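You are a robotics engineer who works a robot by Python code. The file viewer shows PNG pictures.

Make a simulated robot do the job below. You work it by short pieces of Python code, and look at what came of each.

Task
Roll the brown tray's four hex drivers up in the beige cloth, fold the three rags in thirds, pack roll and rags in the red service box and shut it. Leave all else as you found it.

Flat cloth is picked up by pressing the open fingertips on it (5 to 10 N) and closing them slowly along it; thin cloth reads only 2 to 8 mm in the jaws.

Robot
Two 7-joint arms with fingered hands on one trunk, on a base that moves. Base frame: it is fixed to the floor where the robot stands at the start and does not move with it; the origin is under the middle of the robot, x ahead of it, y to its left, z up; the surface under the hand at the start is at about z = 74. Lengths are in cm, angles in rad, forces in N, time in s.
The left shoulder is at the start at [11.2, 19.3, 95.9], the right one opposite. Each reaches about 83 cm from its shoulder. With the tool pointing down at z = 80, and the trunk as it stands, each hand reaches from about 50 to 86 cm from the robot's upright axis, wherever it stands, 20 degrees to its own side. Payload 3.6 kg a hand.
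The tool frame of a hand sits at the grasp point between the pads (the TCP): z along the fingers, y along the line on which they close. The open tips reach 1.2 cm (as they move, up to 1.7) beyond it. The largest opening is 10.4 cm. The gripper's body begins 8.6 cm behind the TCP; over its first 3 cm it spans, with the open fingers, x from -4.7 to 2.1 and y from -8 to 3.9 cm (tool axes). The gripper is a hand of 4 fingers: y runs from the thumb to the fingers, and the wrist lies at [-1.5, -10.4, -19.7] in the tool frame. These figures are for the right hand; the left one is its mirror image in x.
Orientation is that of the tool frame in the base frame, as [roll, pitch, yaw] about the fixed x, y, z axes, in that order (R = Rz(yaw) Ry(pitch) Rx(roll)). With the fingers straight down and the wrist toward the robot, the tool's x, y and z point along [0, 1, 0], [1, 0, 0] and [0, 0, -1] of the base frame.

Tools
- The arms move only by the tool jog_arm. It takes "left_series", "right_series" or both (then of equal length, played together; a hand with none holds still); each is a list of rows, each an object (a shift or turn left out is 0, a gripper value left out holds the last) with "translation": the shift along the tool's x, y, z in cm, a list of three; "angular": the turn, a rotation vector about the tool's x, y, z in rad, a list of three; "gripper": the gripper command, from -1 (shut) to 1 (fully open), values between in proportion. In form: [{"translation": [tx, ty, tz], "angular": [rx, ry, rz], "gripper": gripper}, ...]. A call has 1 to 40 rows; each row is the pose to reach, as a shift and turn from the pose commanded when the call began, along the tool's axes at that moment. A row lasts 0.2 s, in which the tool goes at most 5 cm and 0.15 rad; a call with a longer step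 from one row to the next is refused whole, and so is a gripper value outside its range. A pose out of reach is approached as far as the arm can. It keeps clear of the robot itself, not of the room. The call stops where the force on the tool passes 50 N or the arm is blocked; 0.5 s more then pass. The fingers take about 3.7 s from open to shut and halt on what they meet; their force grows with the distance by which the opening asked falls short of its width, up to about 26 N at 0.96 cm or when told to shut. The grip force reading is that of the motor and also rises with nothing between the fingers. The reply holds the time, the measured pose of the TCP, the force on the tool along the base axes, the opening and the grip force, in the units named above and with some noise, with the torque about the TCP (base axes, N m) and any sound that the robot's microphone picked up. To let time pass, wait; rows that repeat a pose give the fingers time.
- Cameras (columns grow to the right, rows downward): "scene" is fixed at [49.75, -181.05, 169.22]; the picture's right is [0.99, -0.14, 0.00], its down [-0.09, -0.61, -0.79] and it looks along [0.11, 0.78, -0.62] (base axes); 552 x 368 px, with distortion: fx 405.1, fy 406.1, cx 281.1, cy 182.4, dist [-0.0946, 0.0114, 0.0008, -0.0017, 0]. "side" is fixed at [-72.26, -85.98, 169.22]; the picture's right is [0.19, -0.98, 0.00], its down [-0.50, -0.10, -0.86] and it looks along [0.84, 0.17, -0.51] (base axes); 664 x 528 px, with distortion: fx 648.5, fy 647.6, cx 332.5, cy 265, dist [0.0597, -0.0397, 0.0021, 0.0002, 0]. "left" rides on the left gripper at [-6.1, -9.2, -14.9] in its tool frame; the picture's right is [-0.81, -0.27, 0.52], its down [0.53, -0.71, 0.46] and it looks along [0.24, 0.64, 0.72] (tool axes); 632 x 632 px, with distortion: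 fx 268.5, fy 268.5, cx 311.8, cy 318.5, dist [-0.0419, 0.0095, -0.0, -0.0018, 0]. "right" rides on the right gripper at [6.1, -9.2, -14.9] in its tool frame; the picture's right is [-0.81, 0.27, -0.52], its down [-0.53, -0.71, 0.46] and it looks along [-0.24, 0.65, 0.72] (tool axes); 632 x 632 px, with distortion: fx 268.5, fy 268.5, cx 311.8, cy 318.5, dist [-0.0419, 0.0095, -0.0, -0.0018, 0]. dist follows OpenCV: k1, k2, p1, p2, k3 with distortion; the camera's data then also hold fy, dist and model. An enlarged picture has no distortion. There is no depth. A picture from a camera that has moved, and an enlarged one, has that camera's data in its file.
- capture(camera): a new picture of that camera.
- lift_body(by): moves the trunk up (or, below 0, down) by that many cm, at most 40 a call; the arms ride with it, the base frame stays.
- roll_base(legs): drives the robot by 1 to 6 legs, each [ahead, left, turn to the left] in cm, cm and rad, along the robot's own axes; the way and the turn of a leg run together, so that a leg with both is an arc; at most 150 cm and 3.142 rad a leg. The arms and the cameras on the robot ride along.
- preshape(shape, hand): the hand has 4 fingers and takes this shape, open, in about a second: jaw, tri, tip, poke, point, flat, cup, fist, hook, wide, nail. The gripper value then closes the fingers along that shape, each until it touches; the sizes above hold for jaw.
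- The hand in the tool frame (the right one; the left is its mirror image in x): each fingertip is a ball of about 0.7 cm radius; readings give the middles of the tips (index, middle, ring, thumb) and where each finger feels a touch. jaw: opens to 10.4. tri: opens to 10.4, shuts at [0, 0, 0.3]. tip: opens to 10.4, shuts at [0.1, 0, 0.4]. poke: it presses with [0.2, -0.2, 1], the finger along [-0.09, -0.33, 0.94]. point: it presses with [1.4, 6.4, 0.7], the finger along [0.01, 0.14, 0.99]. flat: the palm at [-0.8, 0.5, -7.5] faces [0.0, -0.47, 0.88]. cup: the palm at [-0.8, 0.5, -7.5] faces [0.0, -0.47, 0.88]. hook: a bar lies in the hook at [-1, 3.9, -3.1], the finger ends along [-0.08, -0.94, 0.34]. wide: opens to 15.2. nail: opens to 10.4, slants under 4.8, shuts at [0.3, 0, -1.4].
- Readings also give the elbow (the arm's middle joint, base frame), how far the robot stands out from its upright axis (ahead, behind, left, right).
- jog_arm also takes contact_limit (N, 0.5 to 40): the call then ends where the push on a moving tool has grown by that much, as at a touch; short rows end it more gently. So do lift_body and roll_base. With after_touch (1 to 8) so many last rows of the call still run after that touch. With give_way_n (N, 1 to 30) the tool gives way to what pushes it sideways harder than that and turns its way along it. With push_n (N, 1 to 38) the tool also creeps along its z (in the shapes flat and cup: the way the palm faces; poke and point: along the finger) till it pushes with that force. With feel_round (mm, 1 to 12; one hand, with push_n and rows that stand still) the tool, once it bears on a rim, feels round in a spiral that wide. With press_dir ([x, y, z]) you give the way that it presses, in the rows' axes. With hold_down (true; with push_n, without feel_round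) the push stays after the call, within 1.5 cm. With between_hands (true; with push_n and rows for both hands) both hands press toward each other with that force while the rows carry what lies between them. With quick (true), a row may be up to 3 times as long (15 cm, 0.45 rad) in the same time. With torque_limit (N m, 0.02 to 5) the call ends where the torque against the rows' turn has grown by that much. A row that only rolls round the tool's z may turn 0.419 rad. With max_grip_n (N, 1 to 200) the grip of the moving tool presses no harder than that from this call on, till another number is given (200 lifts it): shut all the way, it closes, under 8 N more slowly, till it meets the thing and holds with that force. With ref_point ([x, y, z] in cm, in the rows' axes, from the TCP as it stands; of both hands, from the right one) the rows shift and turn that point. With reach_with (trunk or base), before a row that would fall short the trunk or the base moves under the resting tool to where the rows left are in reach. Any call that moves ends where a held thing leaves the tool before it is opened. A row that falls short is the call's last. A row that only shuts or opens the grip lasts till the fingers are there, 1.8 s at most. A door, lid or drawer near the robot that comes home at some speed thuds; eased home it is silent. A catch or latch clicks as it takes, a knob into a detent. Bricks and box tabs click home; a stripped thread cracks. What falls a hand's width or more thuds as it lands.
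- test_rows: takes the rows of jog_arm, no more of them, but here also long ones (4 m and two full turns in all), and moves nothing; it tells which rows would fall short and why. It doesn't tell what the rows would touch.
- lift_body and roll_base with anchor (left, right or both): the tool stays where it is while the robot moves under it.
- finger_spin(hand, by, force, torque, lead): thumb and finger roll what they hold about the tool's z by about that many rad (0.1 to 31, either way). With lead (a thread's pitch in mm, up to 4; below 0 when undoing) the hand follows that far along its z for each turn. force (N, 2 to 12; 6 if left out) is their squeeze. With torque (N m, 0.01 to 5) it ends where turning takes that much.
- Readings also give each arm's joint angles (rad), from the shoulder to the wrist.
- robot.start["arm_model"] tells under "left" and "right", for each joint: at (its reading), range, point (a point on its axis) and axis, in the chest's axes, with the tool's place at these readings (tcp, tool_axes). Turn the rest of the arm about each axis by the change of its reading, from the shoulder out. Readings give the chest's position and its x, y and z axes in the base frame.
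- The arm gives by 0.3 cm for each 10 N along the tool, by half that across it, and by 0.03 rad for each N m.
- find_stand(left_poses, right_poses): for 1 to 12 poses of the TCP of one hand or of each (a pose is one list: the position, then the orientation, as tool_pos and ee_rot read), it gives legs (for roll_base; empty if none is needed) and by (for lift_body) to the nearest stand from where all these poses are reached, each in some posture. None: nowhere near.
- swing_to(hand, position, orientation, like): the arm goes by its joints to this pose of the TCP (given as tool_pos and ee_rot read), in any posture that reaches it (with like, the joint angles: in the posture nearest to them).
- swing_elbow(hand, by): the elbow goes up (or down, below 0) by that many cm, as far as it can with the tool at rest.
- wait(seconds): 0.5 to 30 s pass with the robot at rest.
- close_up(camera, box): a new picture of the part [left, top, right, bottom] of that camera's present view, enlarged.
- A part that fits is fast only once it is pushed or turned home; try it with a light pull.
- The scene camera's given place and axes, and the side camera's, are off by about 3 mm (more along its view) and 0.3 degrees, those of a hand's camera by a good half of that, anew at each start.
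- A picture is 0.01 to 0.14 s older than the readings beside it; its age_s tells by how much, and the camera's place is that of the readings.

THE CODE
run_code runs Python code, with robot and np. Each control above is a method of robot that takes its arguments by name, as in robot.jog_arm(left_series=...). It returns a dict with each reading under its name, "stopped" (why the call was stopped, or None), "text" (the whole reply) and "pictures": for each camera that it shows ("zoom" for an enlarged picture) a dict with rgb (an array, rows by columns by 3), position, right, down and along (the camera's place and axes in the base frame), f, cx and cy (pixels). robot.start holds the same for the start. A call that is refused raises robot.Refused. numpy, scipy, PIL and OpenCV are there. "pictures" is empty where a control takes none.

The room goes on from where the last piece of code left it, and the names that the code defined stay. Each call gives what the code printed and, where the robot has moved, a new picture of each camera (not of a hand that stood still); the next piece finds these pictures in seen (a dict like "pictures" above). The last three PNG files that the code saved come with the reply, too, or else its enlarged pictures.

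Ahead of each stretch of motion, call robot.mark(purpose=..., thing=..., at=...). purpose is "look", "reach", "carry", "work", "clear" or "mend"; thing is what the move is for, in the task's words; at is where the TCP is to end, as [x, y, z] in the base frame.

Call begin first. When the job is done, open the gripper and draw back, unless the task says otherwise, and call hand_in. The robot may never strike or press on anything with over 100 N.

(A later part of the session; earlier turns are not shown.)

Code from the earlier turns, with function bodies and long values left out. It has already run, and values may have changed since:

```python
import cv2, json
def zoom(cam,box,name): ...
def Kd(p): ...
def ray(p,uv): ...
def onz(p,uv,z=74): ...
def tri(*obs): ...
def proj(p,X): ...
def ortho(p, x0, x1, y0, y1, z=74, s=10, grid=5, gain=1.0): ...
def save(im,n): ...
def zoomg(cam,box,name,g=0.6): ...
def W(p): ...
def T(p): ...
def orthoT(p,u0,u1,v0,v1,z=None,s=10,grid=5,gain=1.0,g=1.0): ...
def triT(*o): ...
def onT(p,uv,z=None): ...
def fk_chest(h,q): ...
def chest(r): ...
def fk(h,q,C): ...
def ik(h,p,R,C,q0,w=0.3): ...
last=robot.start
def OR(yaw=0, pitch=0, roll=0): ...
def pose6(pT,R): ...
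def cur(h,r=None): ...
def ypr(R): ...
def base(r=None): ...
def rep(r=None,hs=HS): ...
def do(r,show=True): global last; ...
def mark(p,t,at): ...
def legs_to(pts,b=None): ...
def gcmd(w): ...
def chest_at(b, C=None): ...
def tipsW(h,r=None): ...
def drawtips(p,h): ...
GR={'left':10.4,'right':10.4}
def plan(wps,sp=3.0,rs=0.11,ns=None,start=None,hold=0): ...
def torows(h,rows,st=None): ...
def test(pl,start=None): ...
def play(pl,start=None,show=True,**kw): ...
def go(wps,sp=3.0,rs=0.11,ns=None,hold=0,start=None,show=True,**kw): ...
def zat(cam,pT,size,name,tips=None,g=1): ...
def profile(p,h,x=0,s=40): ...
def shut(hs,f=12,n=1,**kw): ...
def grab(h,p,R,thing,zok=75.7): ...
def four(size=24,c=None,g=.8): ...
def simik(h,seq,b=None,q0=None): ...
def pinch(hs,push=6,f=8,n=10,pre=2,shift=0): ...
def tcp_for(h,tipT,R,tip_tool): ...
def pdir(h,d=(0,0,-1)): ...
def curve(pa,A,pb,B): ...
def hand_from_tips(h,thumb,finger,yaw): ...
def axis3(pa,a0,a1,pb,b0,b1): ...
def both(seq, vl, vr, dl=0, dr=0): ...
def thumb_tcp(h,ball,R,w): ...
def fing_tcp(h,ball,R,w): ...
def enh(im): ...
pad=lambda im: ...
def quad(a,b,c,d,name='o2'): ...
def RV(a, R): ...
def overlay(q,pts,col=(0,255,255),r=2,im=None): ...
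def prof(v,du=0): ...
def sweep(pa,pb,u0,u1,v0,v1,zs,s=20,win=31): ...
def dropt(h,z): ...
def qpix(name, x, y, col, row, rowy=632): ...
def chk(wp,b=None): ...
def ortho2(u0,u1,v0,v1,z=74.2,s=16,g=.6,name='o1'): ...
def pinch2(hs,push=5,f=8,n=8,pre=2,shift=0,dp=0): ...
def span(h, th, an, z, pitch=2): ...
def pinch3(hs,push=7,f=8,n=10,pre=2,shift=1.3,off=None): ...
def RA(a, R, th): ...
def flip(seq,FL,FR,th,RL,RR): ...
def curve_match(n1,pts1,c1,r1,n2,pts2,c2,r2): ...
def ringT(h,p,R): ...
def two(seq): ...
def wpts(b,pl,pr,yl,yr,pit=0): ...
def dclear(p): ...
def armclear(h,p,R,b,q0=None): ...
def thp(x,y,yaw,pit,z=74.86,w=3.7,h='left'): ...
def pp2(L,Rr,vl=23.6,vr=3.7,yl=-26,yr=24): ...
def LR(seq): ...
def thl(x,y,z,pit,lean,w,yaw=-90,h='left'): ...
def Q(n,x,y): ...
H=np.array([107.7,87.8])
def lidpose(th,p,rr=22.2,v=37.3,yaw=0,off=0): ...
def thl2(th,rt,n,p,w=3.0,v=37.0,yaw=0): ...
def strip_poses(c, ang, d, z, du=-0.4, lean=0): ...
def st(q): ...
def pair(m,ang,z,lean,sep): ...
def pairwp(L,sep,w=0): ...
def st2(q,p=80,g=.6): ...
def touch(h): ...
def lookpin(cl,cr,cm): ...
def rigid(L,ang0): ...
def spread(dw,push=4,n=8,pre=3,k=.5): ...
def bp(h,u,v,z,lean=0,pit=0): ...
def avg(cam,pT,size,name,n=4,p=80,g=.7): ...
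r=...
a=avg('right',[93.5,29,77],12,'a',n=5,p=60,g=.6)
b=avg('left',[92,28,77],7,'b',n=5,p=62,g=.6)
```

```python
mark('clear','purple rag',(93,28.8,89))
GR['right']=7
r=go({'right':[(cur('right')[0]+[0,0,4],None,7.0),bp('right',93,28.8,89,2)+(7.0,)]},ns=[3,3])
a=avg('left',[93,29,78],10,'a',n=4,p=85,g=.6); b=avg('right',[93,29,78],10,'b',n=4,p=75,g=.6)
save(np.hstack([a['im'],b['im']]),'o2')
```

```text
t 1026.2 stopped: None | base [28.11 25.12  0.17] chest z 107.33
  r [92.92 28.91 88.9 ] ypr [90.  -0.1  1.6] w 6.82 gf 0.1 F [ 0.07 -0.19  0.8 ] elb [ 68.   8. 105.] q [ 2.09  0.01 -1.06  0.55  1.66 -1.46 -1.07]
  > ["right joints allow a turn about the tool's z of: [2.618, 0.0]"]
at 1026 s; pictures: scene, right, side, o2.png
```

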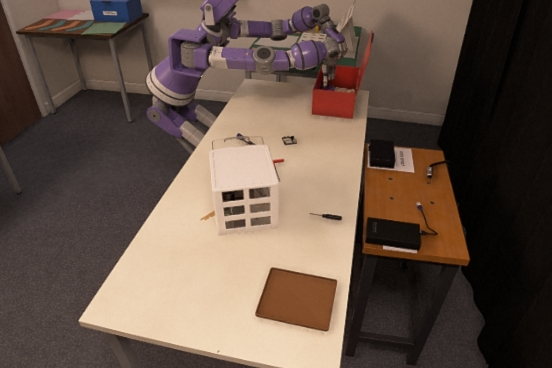

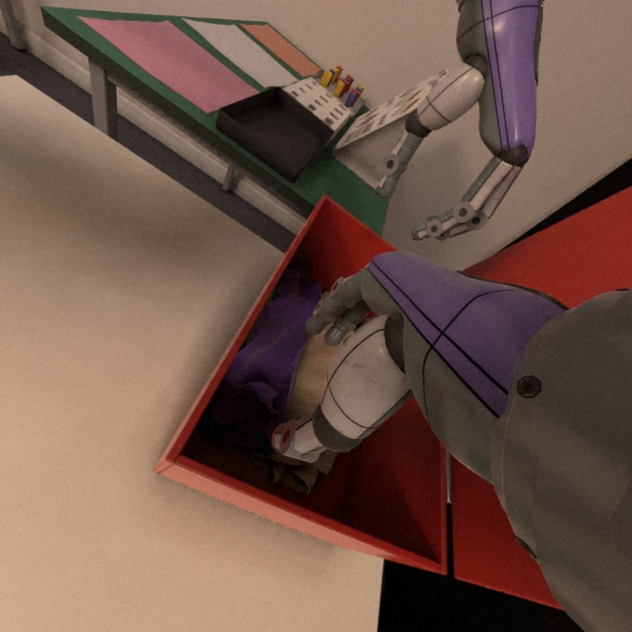

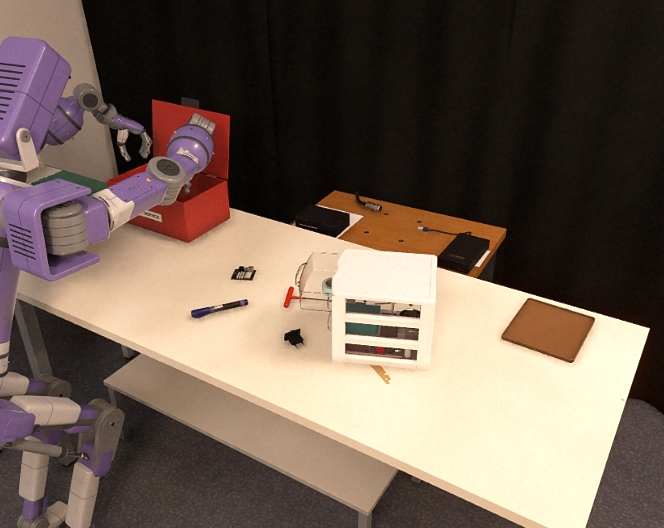

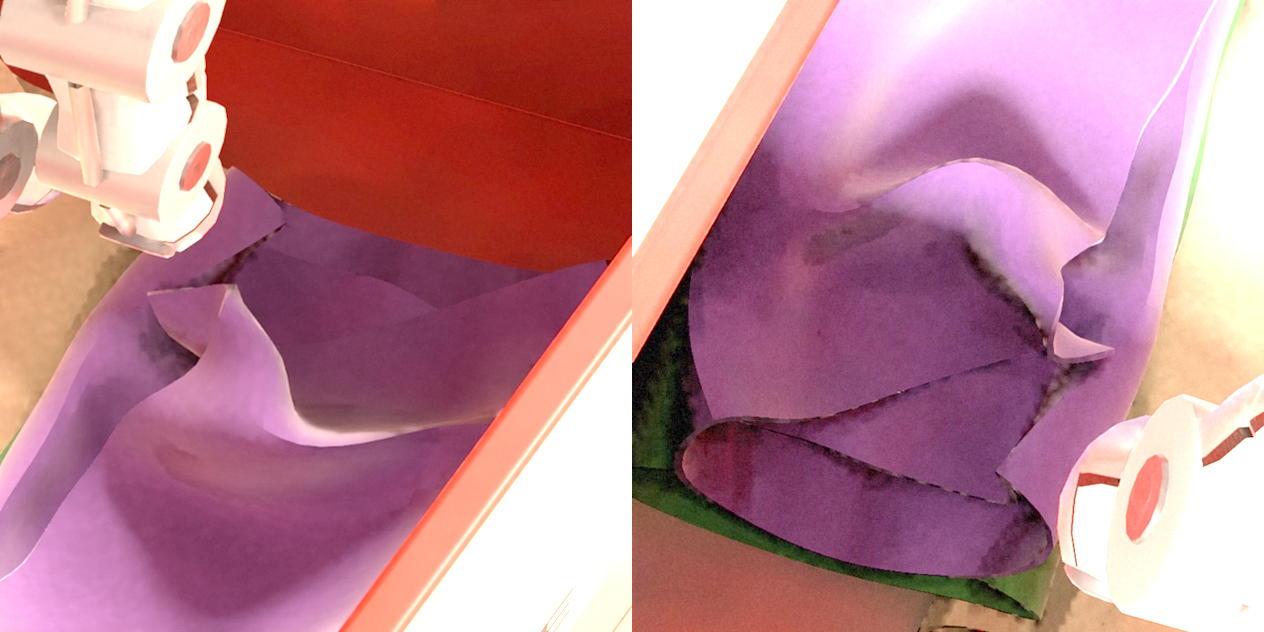

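```python
def fl2(th,rf,n,p,w=1.8,v=36.6):
    t=np.radians(th);x=np.array(H)+rf*np.array([-np.cos(t),np.sin(t)])+n*np.array([np.sin(t),np.cos(t)])
    R=OR(0,p);return (tcp_for('left',[x[0],v,x[1]],R,[0,w/2+.73,.42]),R,w)
ARC=[(100,21.2,1.0,32),(88,21.0,1.0,34),(75,20.8,1.0,38),(60,20.6,1.0,42),(45,20.5,1.0,46),(30,20.3,1.0,50),(12,20.1,1.0,52),(0,19.8,1.0,52)]
chk({'left':[fl2(*a) for a in ARC]})
pts=[(111.6,34,110.2),(111.6,41,110.2),(110.9,21.7,107.4),(110.9,53.1,107.4),(87.5,21.7,87.7),(87.5,53.1,87.7),(107.2,21.7,87.7),(107.2,53.1,87.7)]
a=zat('left',[111,37.5,107],22,'a',g=.7);b=zat('right',[97,37,87],36,'b',g=.7);c=zat('scene',[103,37,98],38,'c',g=.7);d=zat('side',[103,37,98],44,'d',g=.7)
for q in (a,b,c,d): q['im']=overlay(q,pts,r=3)
quad(a,b,c,d)
```

```text
l [110.76  36.6  108.  ] [-0. 32.  0.] q [ 2.13  0.23 -0.87  0.92  0.47 -1.01  0.56] err 0.0 0.00 elb [ 68.  49. 107.] wr [ 91.  38. 119.]
  l [106.38  36.6  108.26] [ 0. 34. -0.] q [ 2.04  0.36 -0.86  1.28  0.42 -1.16  0.68] err 0.0 0.00 elb [ 67.  53. 104.] wr [ 87.  38. 119.]
  l [101.74  36.6  107.48] [ 0. 38. -0.] q [ 1.93  0.47 -0.85  1.6   0.34 -1.26  0.8 ] err 0.0 0.00 elb [ 65.  56. 101.] wr [ 81.  38. 117.]
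  l [ 96.77  36.6  105.36] [-0. 42. -0.] q [ 1.8   0.57 -0.85  1.89  0.23 -1.33  0.91] err 0.0 0.00 elb [63. 59. 98.] wr [ 76.  38. 113.]
  l [ 92.48  36.6  102.12] [-0. 46.  0.] q [ 1.65  0.65 -0.87  2.11  0.07 -1.36  1.01] err 0.0 0.00 elb [60. 61. 95.] wr [ 71.  38. 108.]
  l [89.25 36.6  97.84] [ 0. 50.  0.] q [ 1.49  0.72 -0.91  2.25 -0.15 -1.33  1.12] err 0.0 0.00 elb [57. 63. 92.] wr [ 67.  38. 103.]
  l [86.91 36.6  91.93] [-0. 52.  0.] q [ 1.31  0.76 -0.99  2.28 -0.4  -1.27  1.25] err 0.0 0.00 elb [54. 64. 89.] wr [65. 38. 96.]
  l [86.57 36.6  87.77] [-0. 52.  0.] q [ 1.22  0.76 -1.03  2.23 -0.54 -1.22  1.34] err 0.0 0.00 elb [52. 64. 87.] wr [65. 38. 92.]
at 1026 s; pictures: o2.png
```

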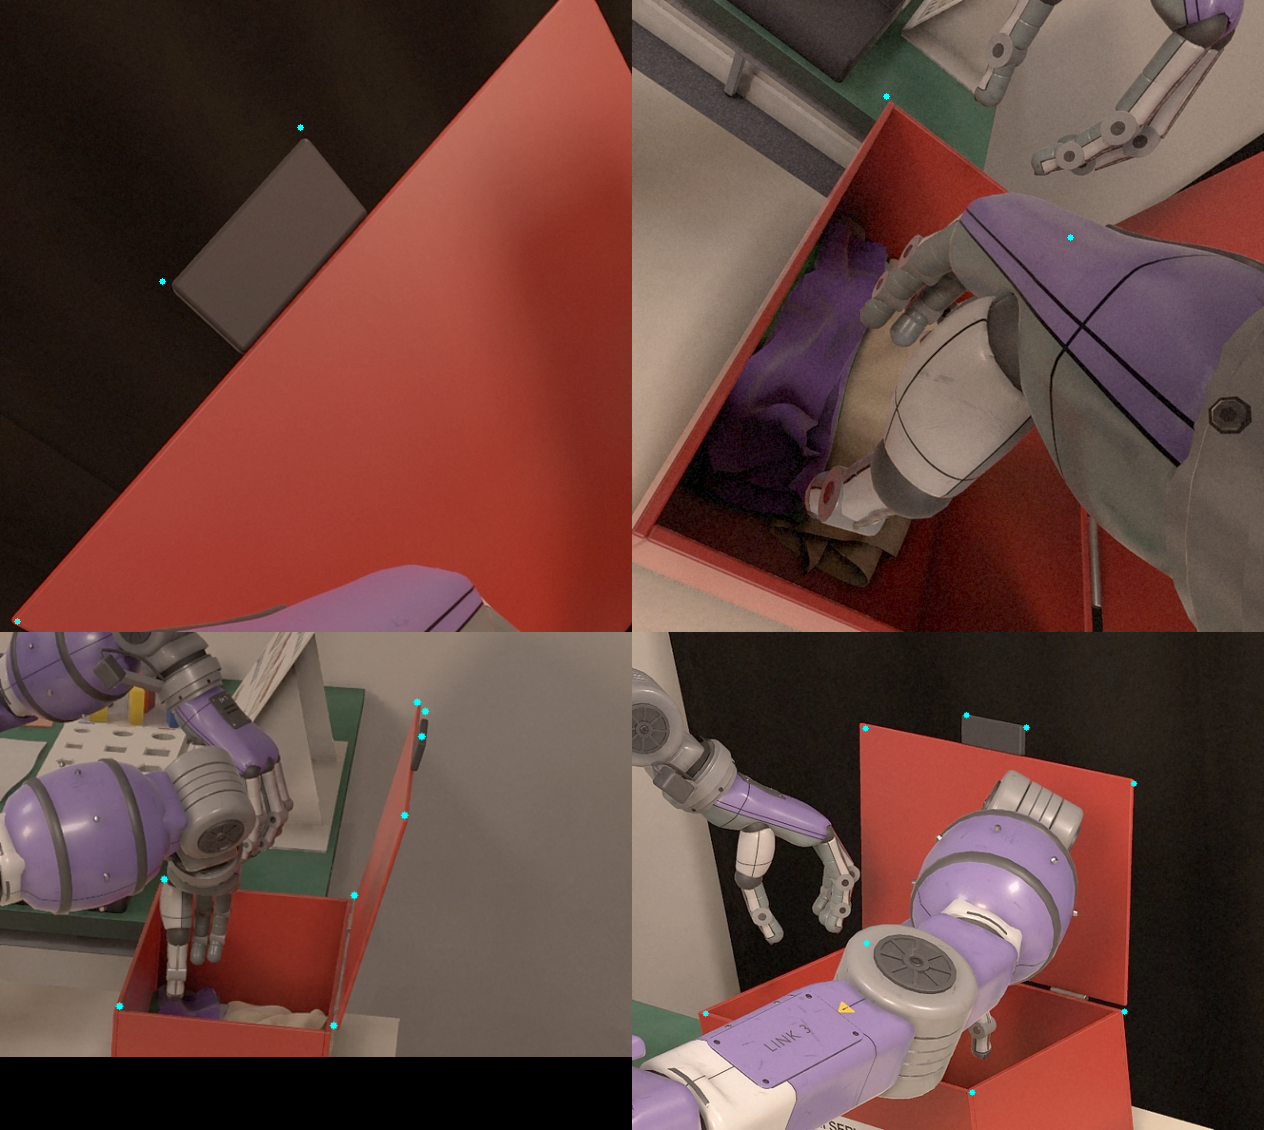

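```python
R32=OR(0,32)
wp={'left':[((96.5,44.5,101),OR(-18,8),3.6),((103,39,111.3),OR(-5,25),3.6),((111.3,36.7,112.0),R32,3.6)],
    'right':[((91.5,27,93),RA(1,OR(86),0),7.5),((81,16,93),OR(65),9),((70,5,90),OR(40),10.4)]}
chk(wp);print(armclear('right',(70,5,90),OR(40),base()))
pl_=plan(wp,sp=3.2,rs=.12)
t=robot.test_rows(**{h+'_series':torows(h,rows,None) for h,rows in pl_.items()});print(t['text'].split('\n')[0])
if 'every row is in reach' in t['text']:
    mark('reach','lid of the red service box',(111.3,36.7,108.0))
    r=play(pl_)
    print(T(tipsW('left')))
    a=zat('left',[111,37.5,109],14,'a',g=.6);b=zat('right',[97,37,87],40,'b',g=.7);c=zat('scene',[110,37,110],14,'c',g=.7);d=zat('side',[110,37,110],18,'d',g=.7)
    quad(a,b,c,d)
else: print(t['text'])
```

```text
l [ 96.5  44.5 101. ] [-18.   8.  -0.] q [ 1.97  0.62 -0.75  1.4   1.03 -1.44  0.22] err 0.0 0.00 elb [ 63.  61. 103.] wr [ 85.  50. 119.]
  l [103.   39.  111.3] [-5. 25.  0.] q [ 2.14  0.41 -0.8   1.26  0.69 -1.32  0.48] err 0.0 0.00 elb [ 66.  55. 107.] wr [ 85.  42. 125.]
  l [111.3  36.7 112. ] [-0. 32.  0.] q [ 2.24  0.18 -0.87  0.76  0.54 -0.99  0.48] err 0.0 0.00 elb [ 68.  47. 110.] wr [ 92.  38. 123.]
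  r [91.5 27.  93. ] [86. -0.  1.] q [ 2.09  0.17 -1.05  0.86  1.66 -1.47 -0.83] err 0.0 0.00 elb [ 68.   3. 105.] wr [ 93.  16. 113.]
  r [81 16 93] [65. -0.  0.] q [ 1.88  0.76 -0.96  1.82  1.55 -1.37 -0.15] err 0.0 0.00 elb [ 61. -14. 101.] wr [ 78.   6. 113.]
  r [70  5 90] [40. -0.  0.] q [ 1.74  1.4  -0.96  2.39  1.47 -1.13  0.31] err 0.0 0.00 elb [ 45. -25. 104.] wr [ 63.  -3. 110.]
(np.float64(344.7), np.float64(0.0), array([ 1.86,  1.41, -1.09,  2.39,  1.47, -1.1 ,  0.31]), array([ 45., -25., 105.]), array([ 37.,   6., 106.]))
every row is in reach
t 1029.4 stopped: None | base [28.11 25.12  0.17] chest z 107.29
  l [111.35  36.76 111.93] ypr [-0.2 31.6  0.1] w 3.62 gf 0.1 F [-0.19 -0.92  0.7 ] elb [ 68.  47. 110.] q [ 2.25  0.17 -0.86  0.74  0.53 -0.99  0.46]
  r [69.98  4.99 90.11] ypr [39.9  0.  -0.3] w 10.22 gf 0.0 F [ 0.1  -0.28  1.6 ] elb [ 45. -25. 105.] q [ 1.76  1.4  -0.97  2.4   1.47 -1.13  0.31]
  > ["left joints allow a turn about the tool's z of: [0.524, -0.524]", "right joints allow a turn about the tool's z of: [0.349, -3.491]"]
[[113.68  36.22 112.79]
 [113.72  37.83 112.93]
 [113.5   39.42 113.36]
 [109.32  36.82 110.27]]
at 1029 s; pictures: scene, right, left, side, o2.png
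```

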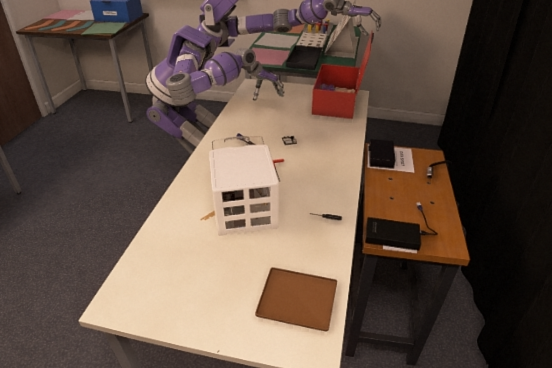

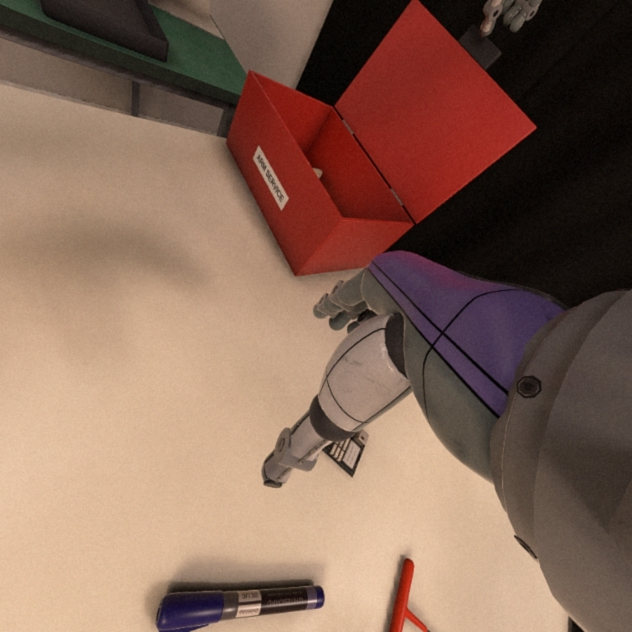

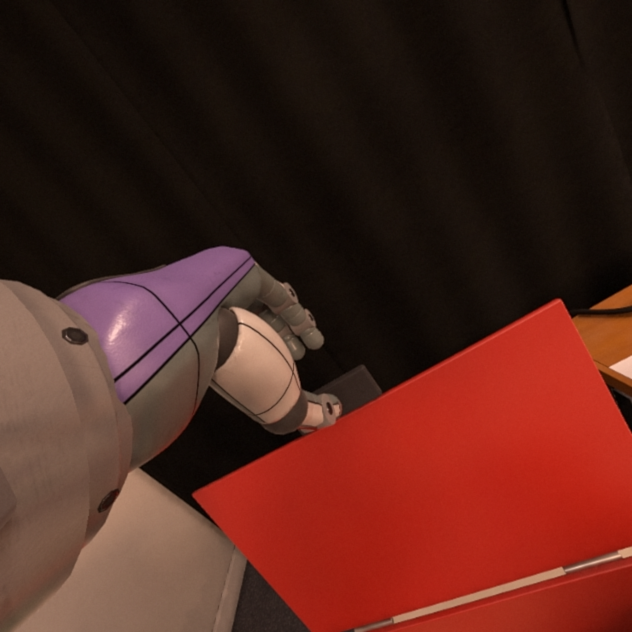

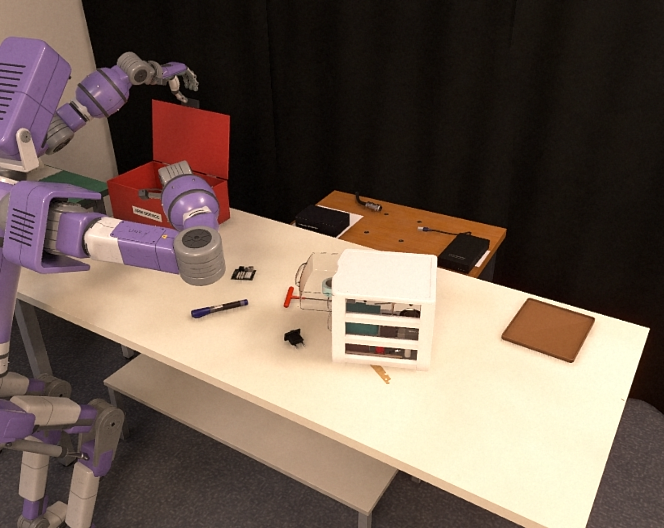

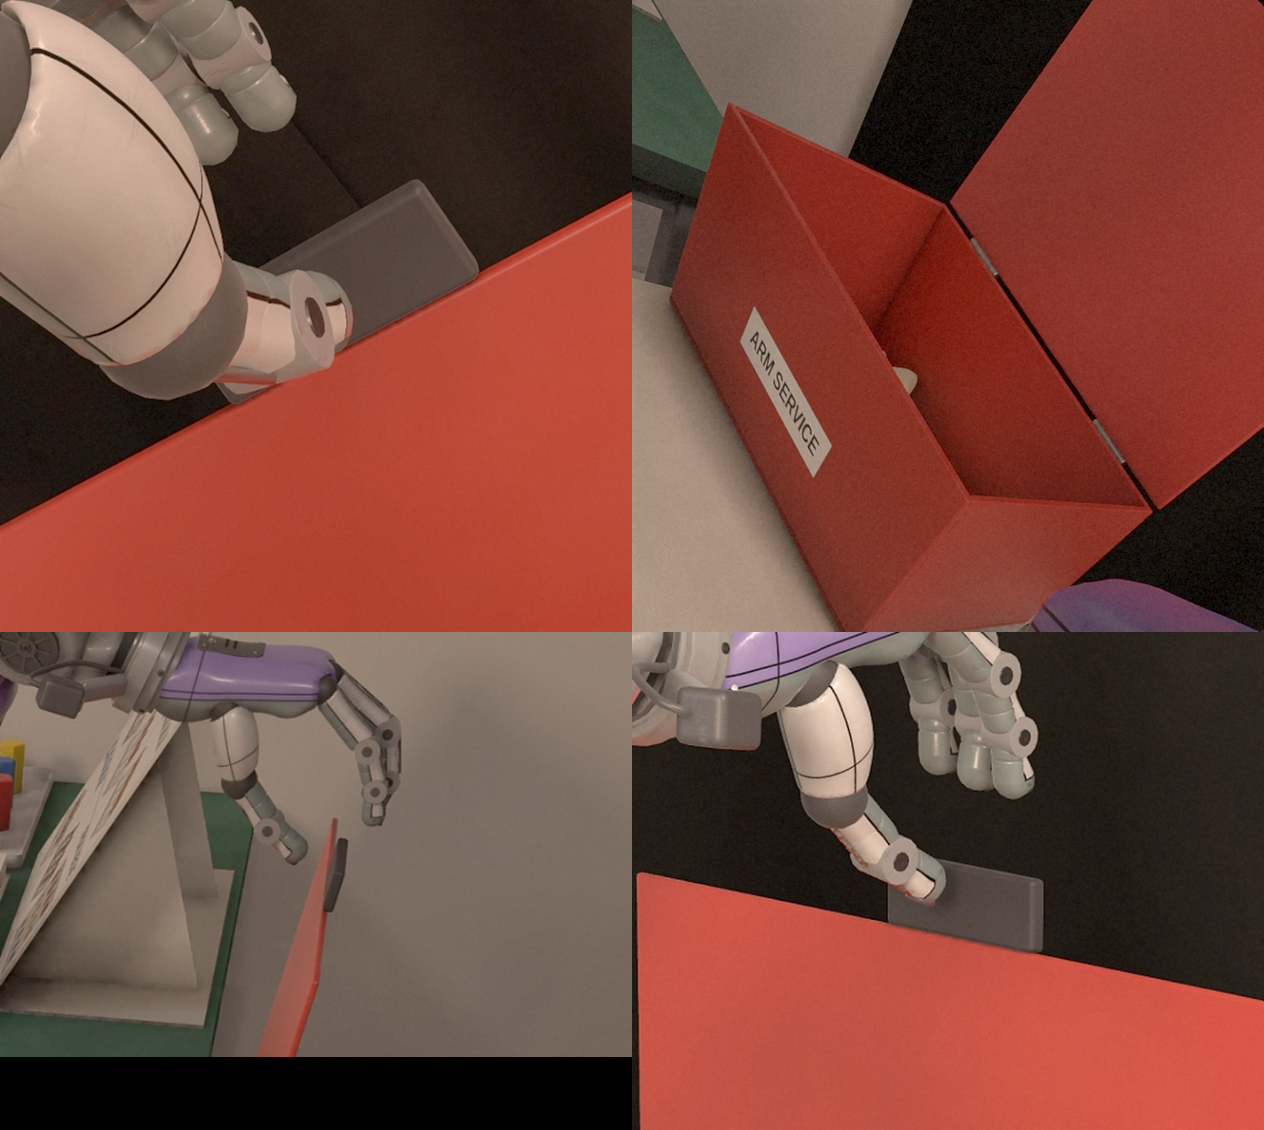

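```python
mark('reach','lid of the red service box',(111.2,36.7,108.0))
r=go({'left':[((111.25,36.7,108.0),R32,3.3)]},ns=[4])
print(touch('left'))
if not r['stopped'] and np.linalg.norm(last['left_ft_force'])<5:
    wp={'left':[fl2(97,21.2,1.5,32,2.5),fl2(88,21.0,1.4,34,2.4),fl2(75,20.8,1.3,38,2.4)]}
    mark('work','lid of the red service box',fl2(0,19.8,1.3,52,2.4)[0])
    r=go(wp,ns=[3,3,3])
    print(touch('left'))
a=zat('left',cur('left')[0],12,'a',g=.6);c=zat('scene',cur('left')[0],14,'c',g=.7)
save(np.hstack([a['im'],cv2.resize(c['im'],(938,632))]),'o2')
```

```text
t 1030.7 stopped: None | base [28.11 25.12  0.17] chest z 107.29
  l [111.28  36.65 107.95] ypr [ 0.2 32.1  0.2] w 3.42 gf 0.0 F [-0.19 -0.92  0.6 ] elb [ 68.  49. 107.] q [ 2.14  0.21 -0.87  0.87  0.46 -0.99  0.55]
  > ["left joints allow a turn about the tool's z of: [0.698, -0.698]"]
[]
t 1032.5 stopped: stopped in row 8 (left hand): the held thing left the tool; the commanded pose is now the measured one | base [28.11 25.12  0.17] chest z 107.31
  l [104.65  36.65 107.9 ] ypr [ 0.1 35.8 -0.2] w 2.26 gf 0.0 F [-0.45 -0.81  0.6 ] elb [ 66.  55. 103.] q [ 2.    0.42 -0.88  1.41  0.4  -1.19  0.75]
  > ["left joints allow a turn about the tool's z of: [1.396, -1.571]", 'stopped in row 8 (left hand): the held thing left the tool; the commanded pose is now the measured one']
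[]
at 1033 s; pictures: scene, left, side, o2.png
```

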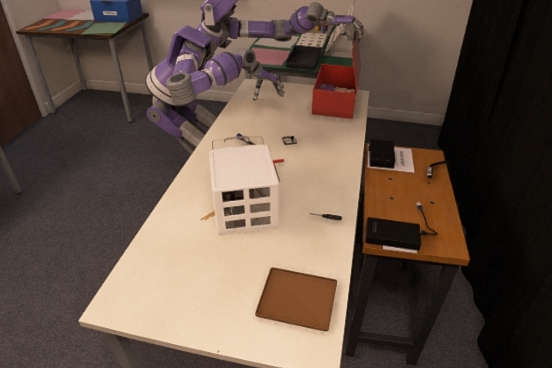

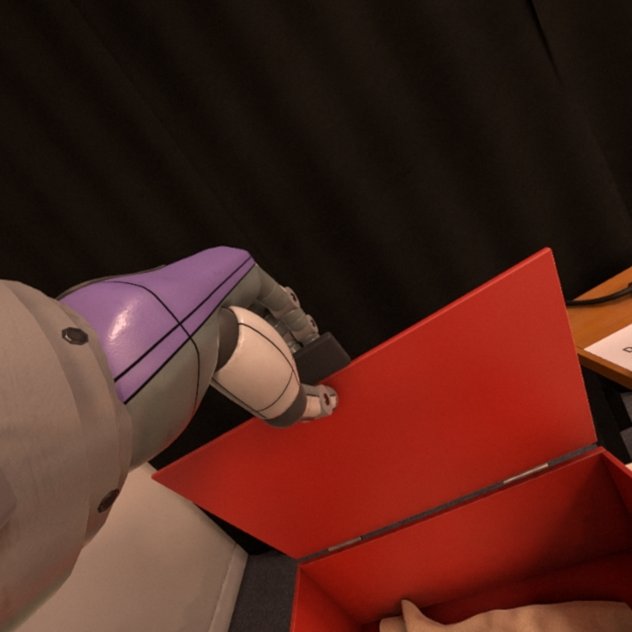

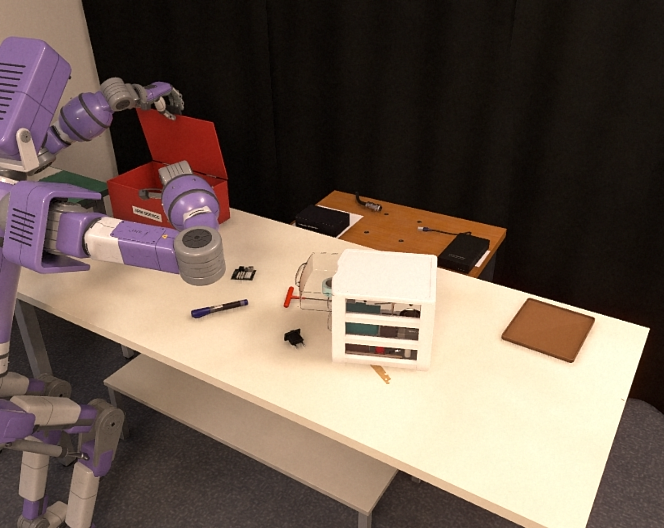

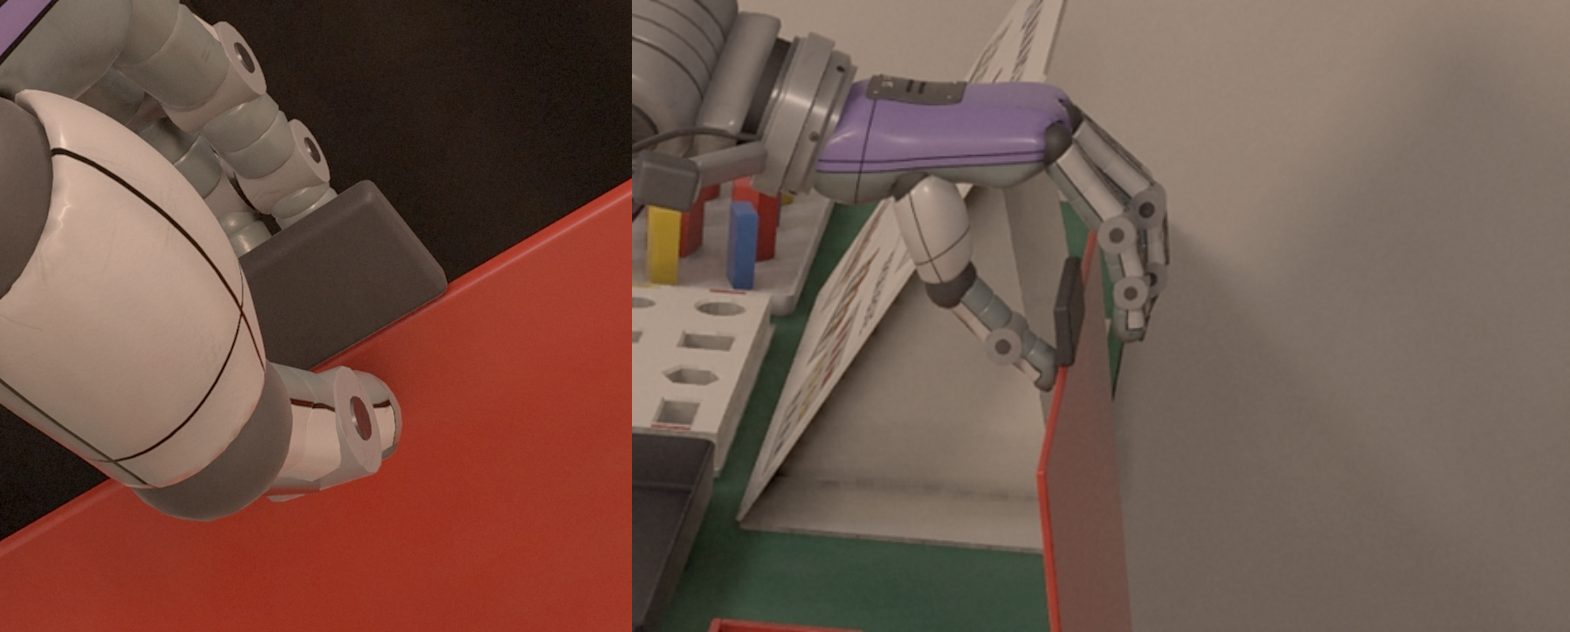

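```python
GR['left']=2.4
W_=[thl2(*a,v=36.8) for a in [(72,19.9,-.9,38,2.4),(60,20.5,-.9,42,2.4),(45,21.0,-.9,46,2.6),(30,21.3,-.9,50,2.8),(15,21.45,-.9,52,3.0),(7,21.5,-.9,52,3.0),(0,21.55,-1.2,52,3.0)]]
mark('work','lid of the red service box',W_[-1][0])
r=go({'left':W_},ns=[3,3,3,3,4,4,8])
print(touch('left'),T(tipsW('left')))
a=zat('left',cur('left')[0],14,'a',g=.6);b=zat('right',[92,30,87],24,'b',g=.7);c=zat('scene',[95,30,87],24,'c',g=.7);d=zat('side',[92,37,87],36,'d',g=.7)
quad(a,b,c,d)
```

```text
t 1038.6 stopped: None | base [28.11 25.12  0.17] chest z 107.36
  l [87.27 36.81 88.54] ypr [ 0.  51.9 -0.3] w 2.86 gf 0.1 F [-0.38 -0.99  0.3 ] elb [53. 64. 88.] q [ 1.27  0.77 -1.04  2.22 -0.5  -1.22  1.34]
  > ['left_touch: [-, -, -, [0.0, -2.12, -1.1]]', "left joints allow a turn about the tool's z of: [1.745, -2.269]"]
['left_touch: [-, -, -, [0.0, -2.12, -1.1]]'] [[89.02 36.21 90.04]
 [88.9  37.98 89.94]
 [88.68 39.54 90.29]
 [86.13 36.8  86.51]]
at 1039 s; pictures: scene, left, side, o2.png
```

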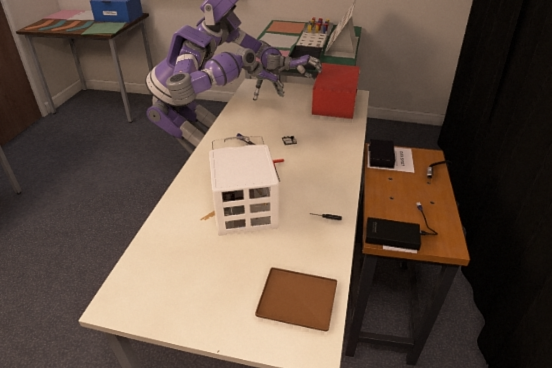

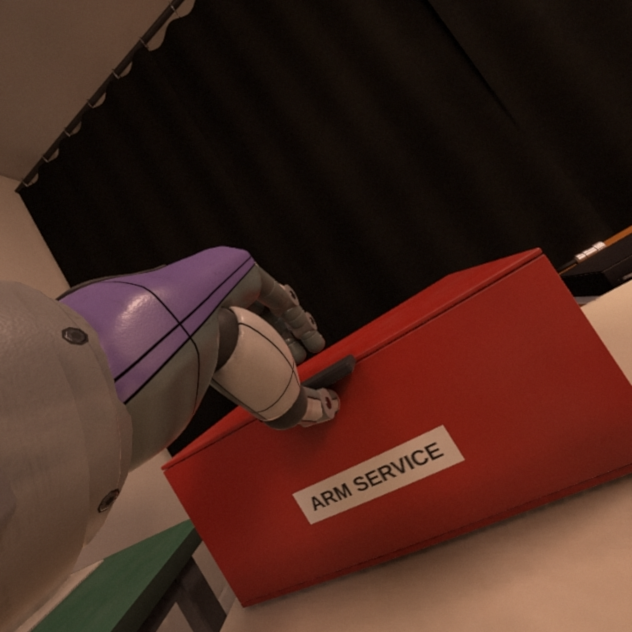

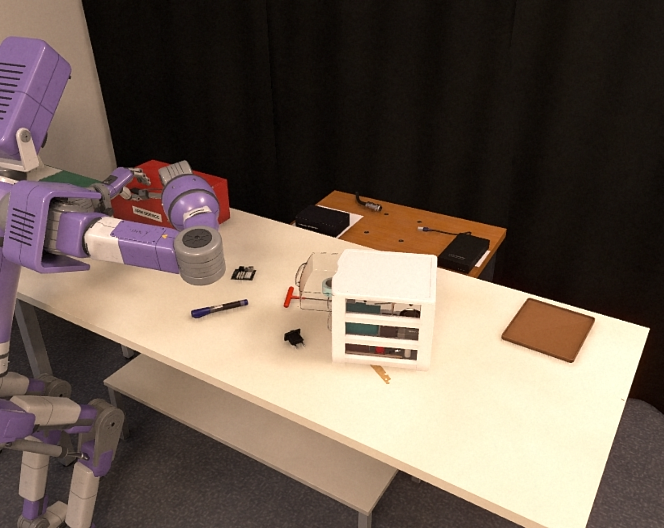

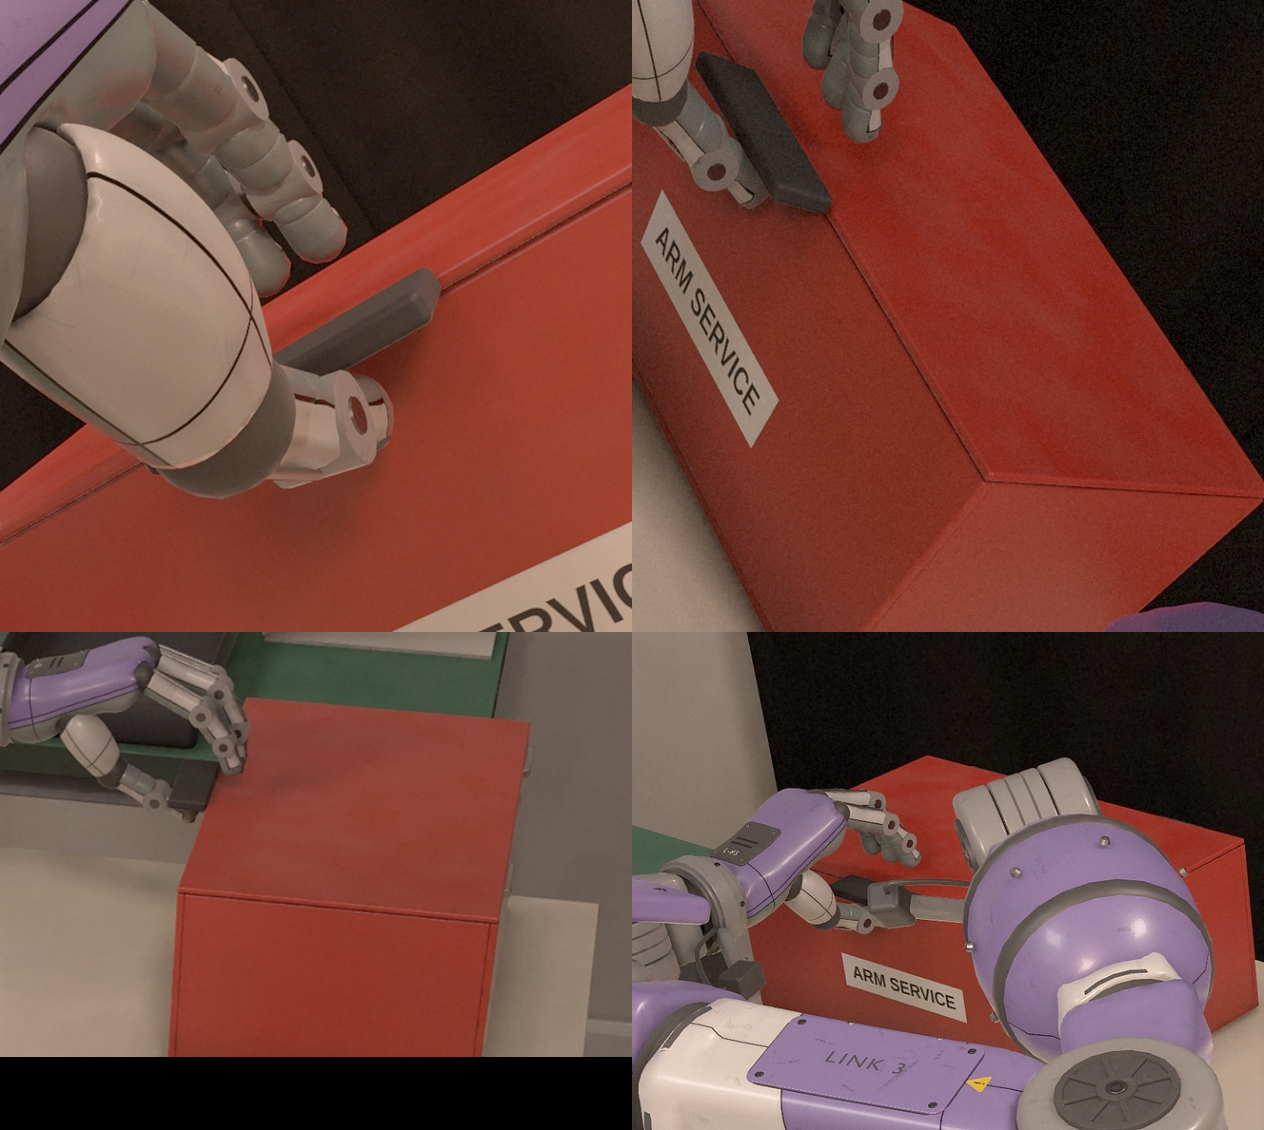

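```python
GR['left']=2.9
wp={'left':[thl2(0,22.4,-1.7,52,3.3,v=36.8),thl2(0,25.6,-1.7,48,4.2,v=37.2),((77.5,39.5,90),OR(-6,24),8),((72,42,91),OR(-15,5),10.4)]}
chk(wp)
mark('clear','lid of the red service box',(72,42,91))
r=go(wp,ns=[2,3,5,5])
a=zat('left',[92,37,85],40,'a',g=.7);b=zat('right',[92,30,85],34,'b',g=.7);c=zat('scene',[97,30,84],26,'c',g=.7);d=zat('side',[92,37,85],40,'d',g=.7)
quad(a,b,c,d)
S=robot.start['pictures']
ps=robot.capture(camera='scene')['pictures']['scene']; pd=robot.capture(camera='side')['pictures']['side']
save(np.vstack([np.hstack([cv2.resize(S['scene']['rgb'],(792,528)),S['side']['rgb']]),np.hstack([cv2.resize(ps['rgb'],(792,528)),pd['rgb']])]),'o3')
```

```text
l [86.51 36.8  88.18] [-0. 52.  0.] q [ 1.25  0.78 -1.05  2.24 -0.52 -1.23  1.35] err 0.0 0.00 elb [52. 64. 88.] wr [65. 38. 92.]
  l [83.75 37.2  88.42] [ 0. 48. -0.] q [ 1.24  0.82 -1.04  2.35 -0.43 -1.32  1.3 ] err 0.0 0.00 elb [52. 65. 89.] wr [62. 39. 94.]
  l [77.5 39.5 90. ] [-6. 24.  0.] q [ 1.45  0.99 -0.87  2.51  0.41 -1.47  1.12] err 0.7 0.01 elb [52. 69. 95.] wr [ 61.  43. 104.]
  l [72 42 91] [-15.   5.  -0.] q [ 1.56  1.13 -0.73  2.51  1.04 -1.51  0.93] err 0.0 0.00 elb [50. 72. 99.] wr [ 61.  47. 110.]
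t 1040.9 stopped: None | base [28.11 25.12  0.17] chest z 107.35
  l [79.52 38.69 89.54] ypr [-4.4 31.3  0.4] w 7.44 gf 0.1 F [ 0.15 -0.69  0.9 ] elb [52. 68. 93.] q [ 1.36  0.94 -0.92  2.51  0.14 -1.44  1.16]
  > ['left hand out of reach, approached as far as the arm can: row 9 (row 9: joint 4 at its end (1 is at the shoulder); short by 0.9 cm and 0.035 rad)', "left joints allow a turn about the tool's z of: [5.061, -1.571]"]
at 1041 s; pictures: scene, left, side, o2.png, o3.png
```

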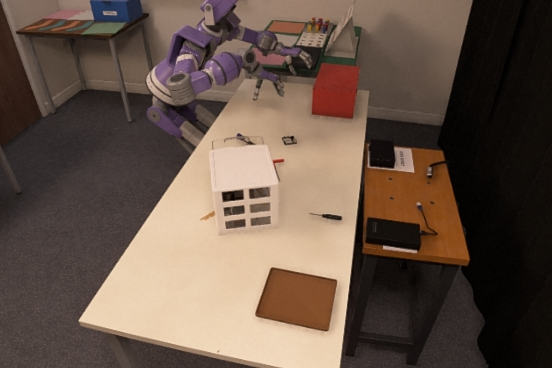

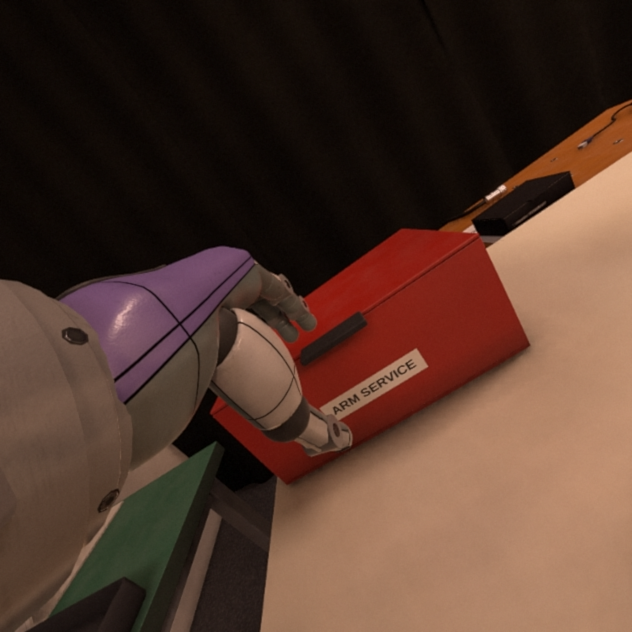

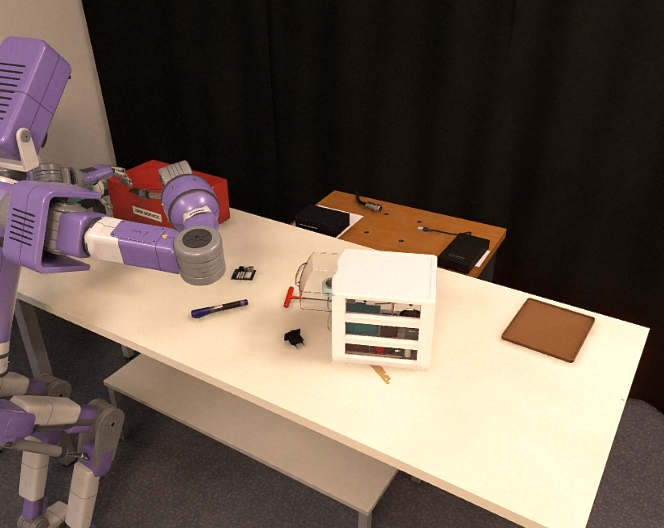

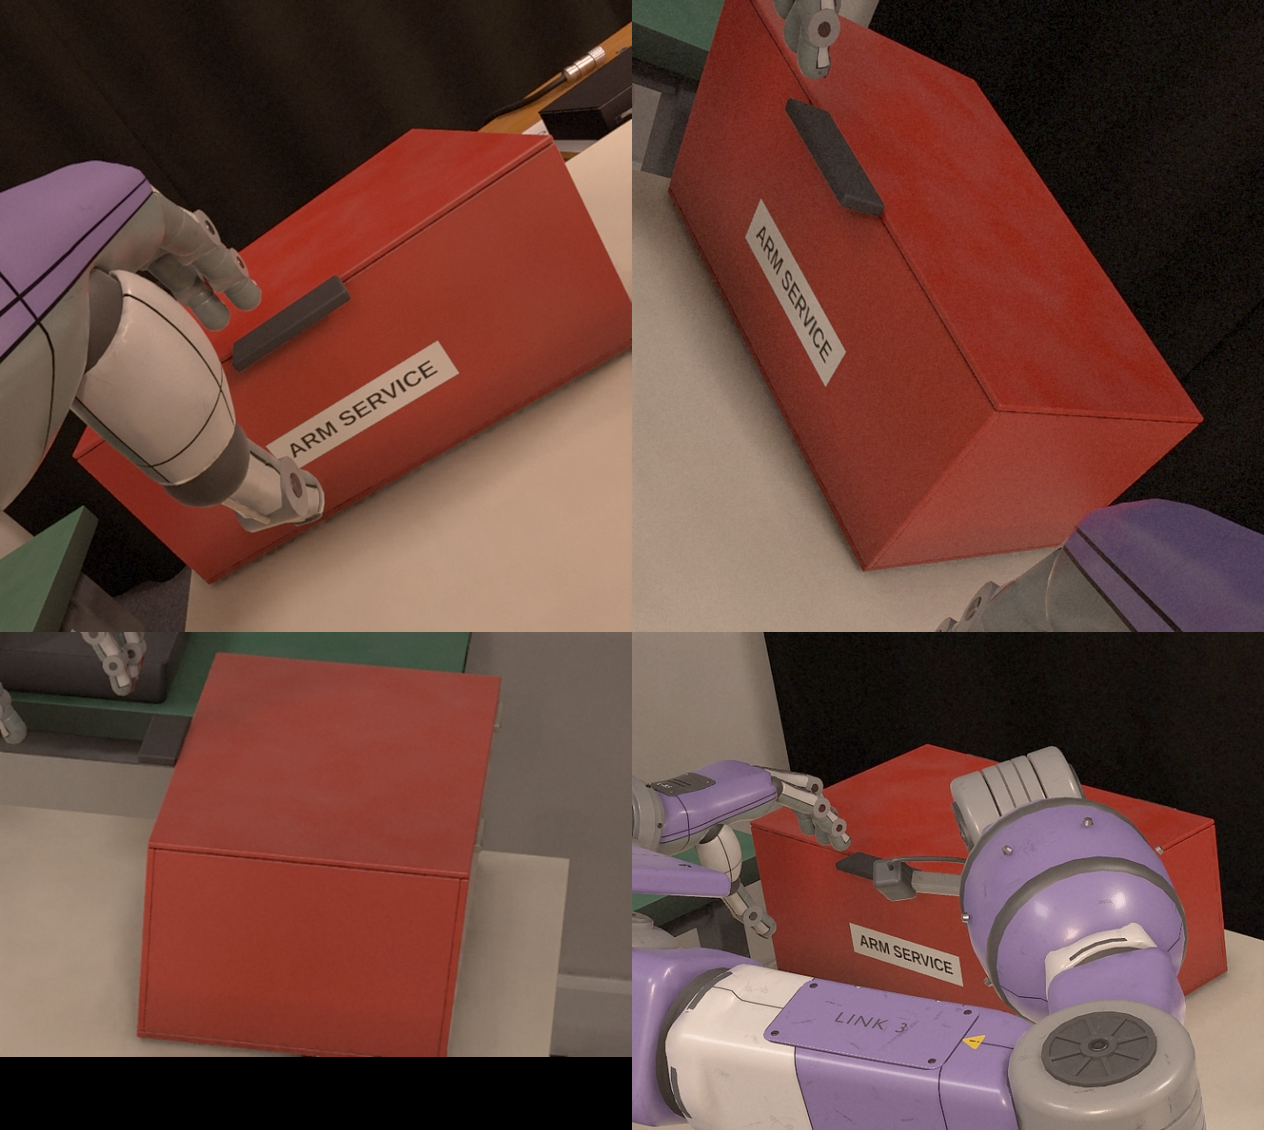

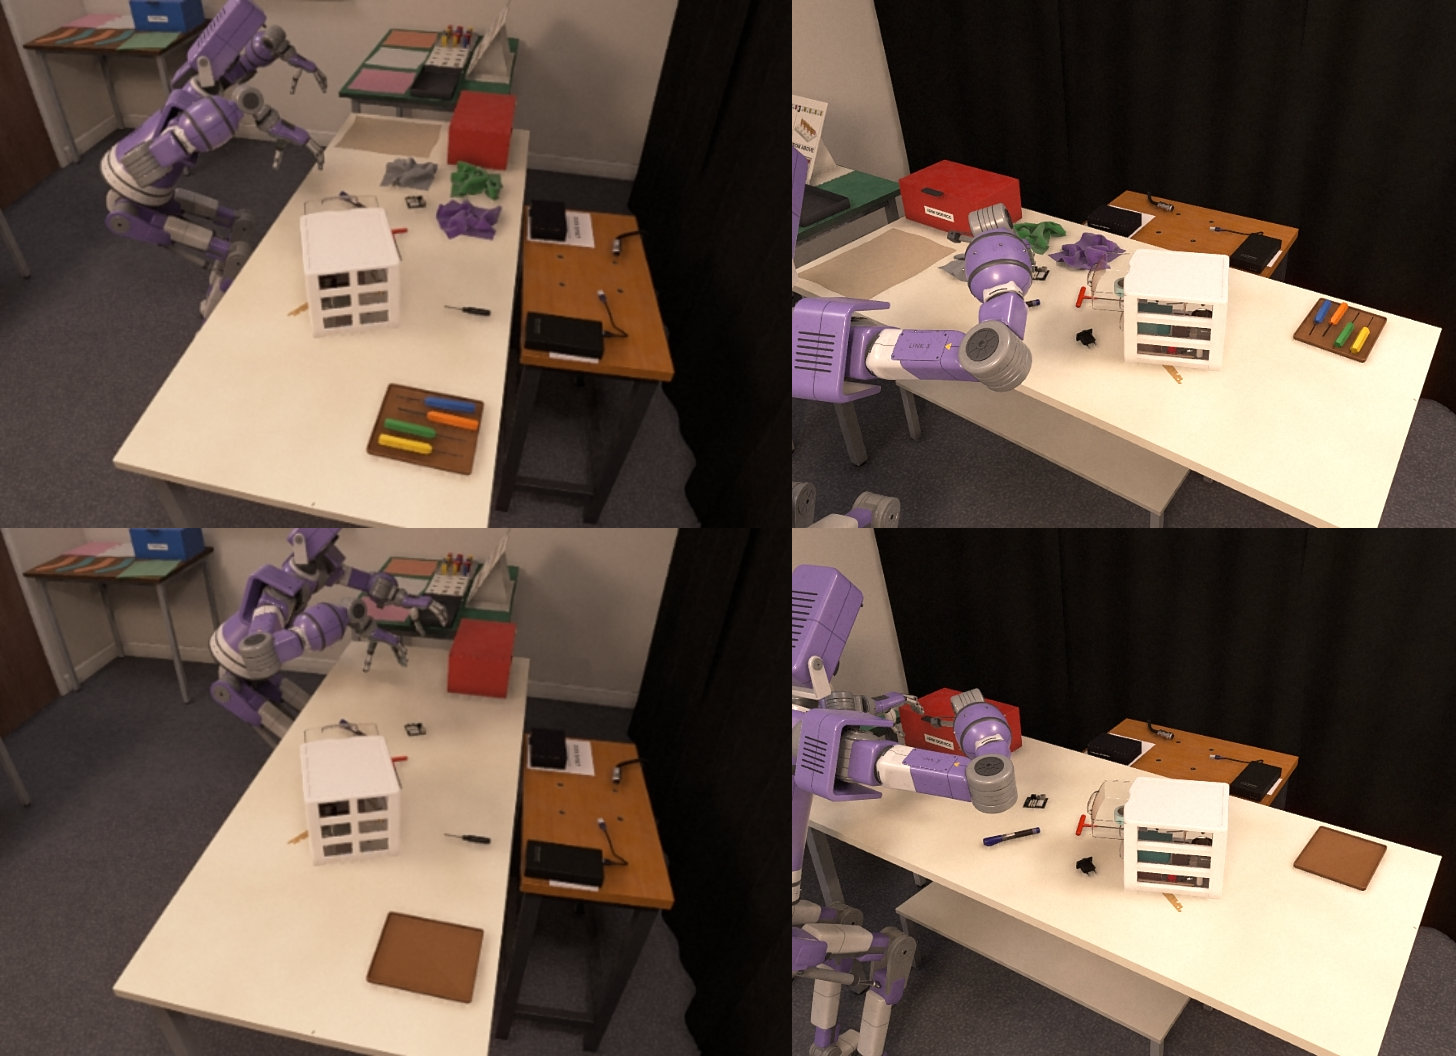

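```python
GR['left']=7.5
wp={'left':[((77,40,91.5),OR(-15,14),9),((70,43,94),OR(-40,-4),10.4)]}
pl_=plan(wp,ns=[4,6])
t=robot.test_rows(left_series=torows('left',pl_['left'],None));print(t['text'].split('\n')[0])
if 'every row is in reach' in t['text']:
    mark('clear','red service box',(70,43,94))
    r=play(pl_);print(T(tipsW('left')),T(tipsW('right')))
```

```text
every row is in reach
t 1043.3 stopped: None | base [28.11 25.12  0.17] chest z 107.35
  l [69.96 42.93 94.06] ypr [-40.   -4.3   0. ] w 9.86 gf 0.1 F [ 0.27 -0.43  0.1 ] elb [ 50.  72. 102.] q [ 1.7   1.16 -0.69  2.34  1.52 -1.49  0.39]
  > ["left joints allow a turn about the tool's z of: [3.491, -2.618]"]
[[74.01 38.71 93.3 ]
 [75.21 40.07 93.2 ]
 [76.41 41.29 93.56]
 [65.47 46.77 94.23]] [[74.14  9.22 89.76]
 [75.27  7.96 89.75]
 [76.2   6.75 90.08]
 [65.44  1.25 89.78]]
at 1043 s; pictures: scene, left, side
```

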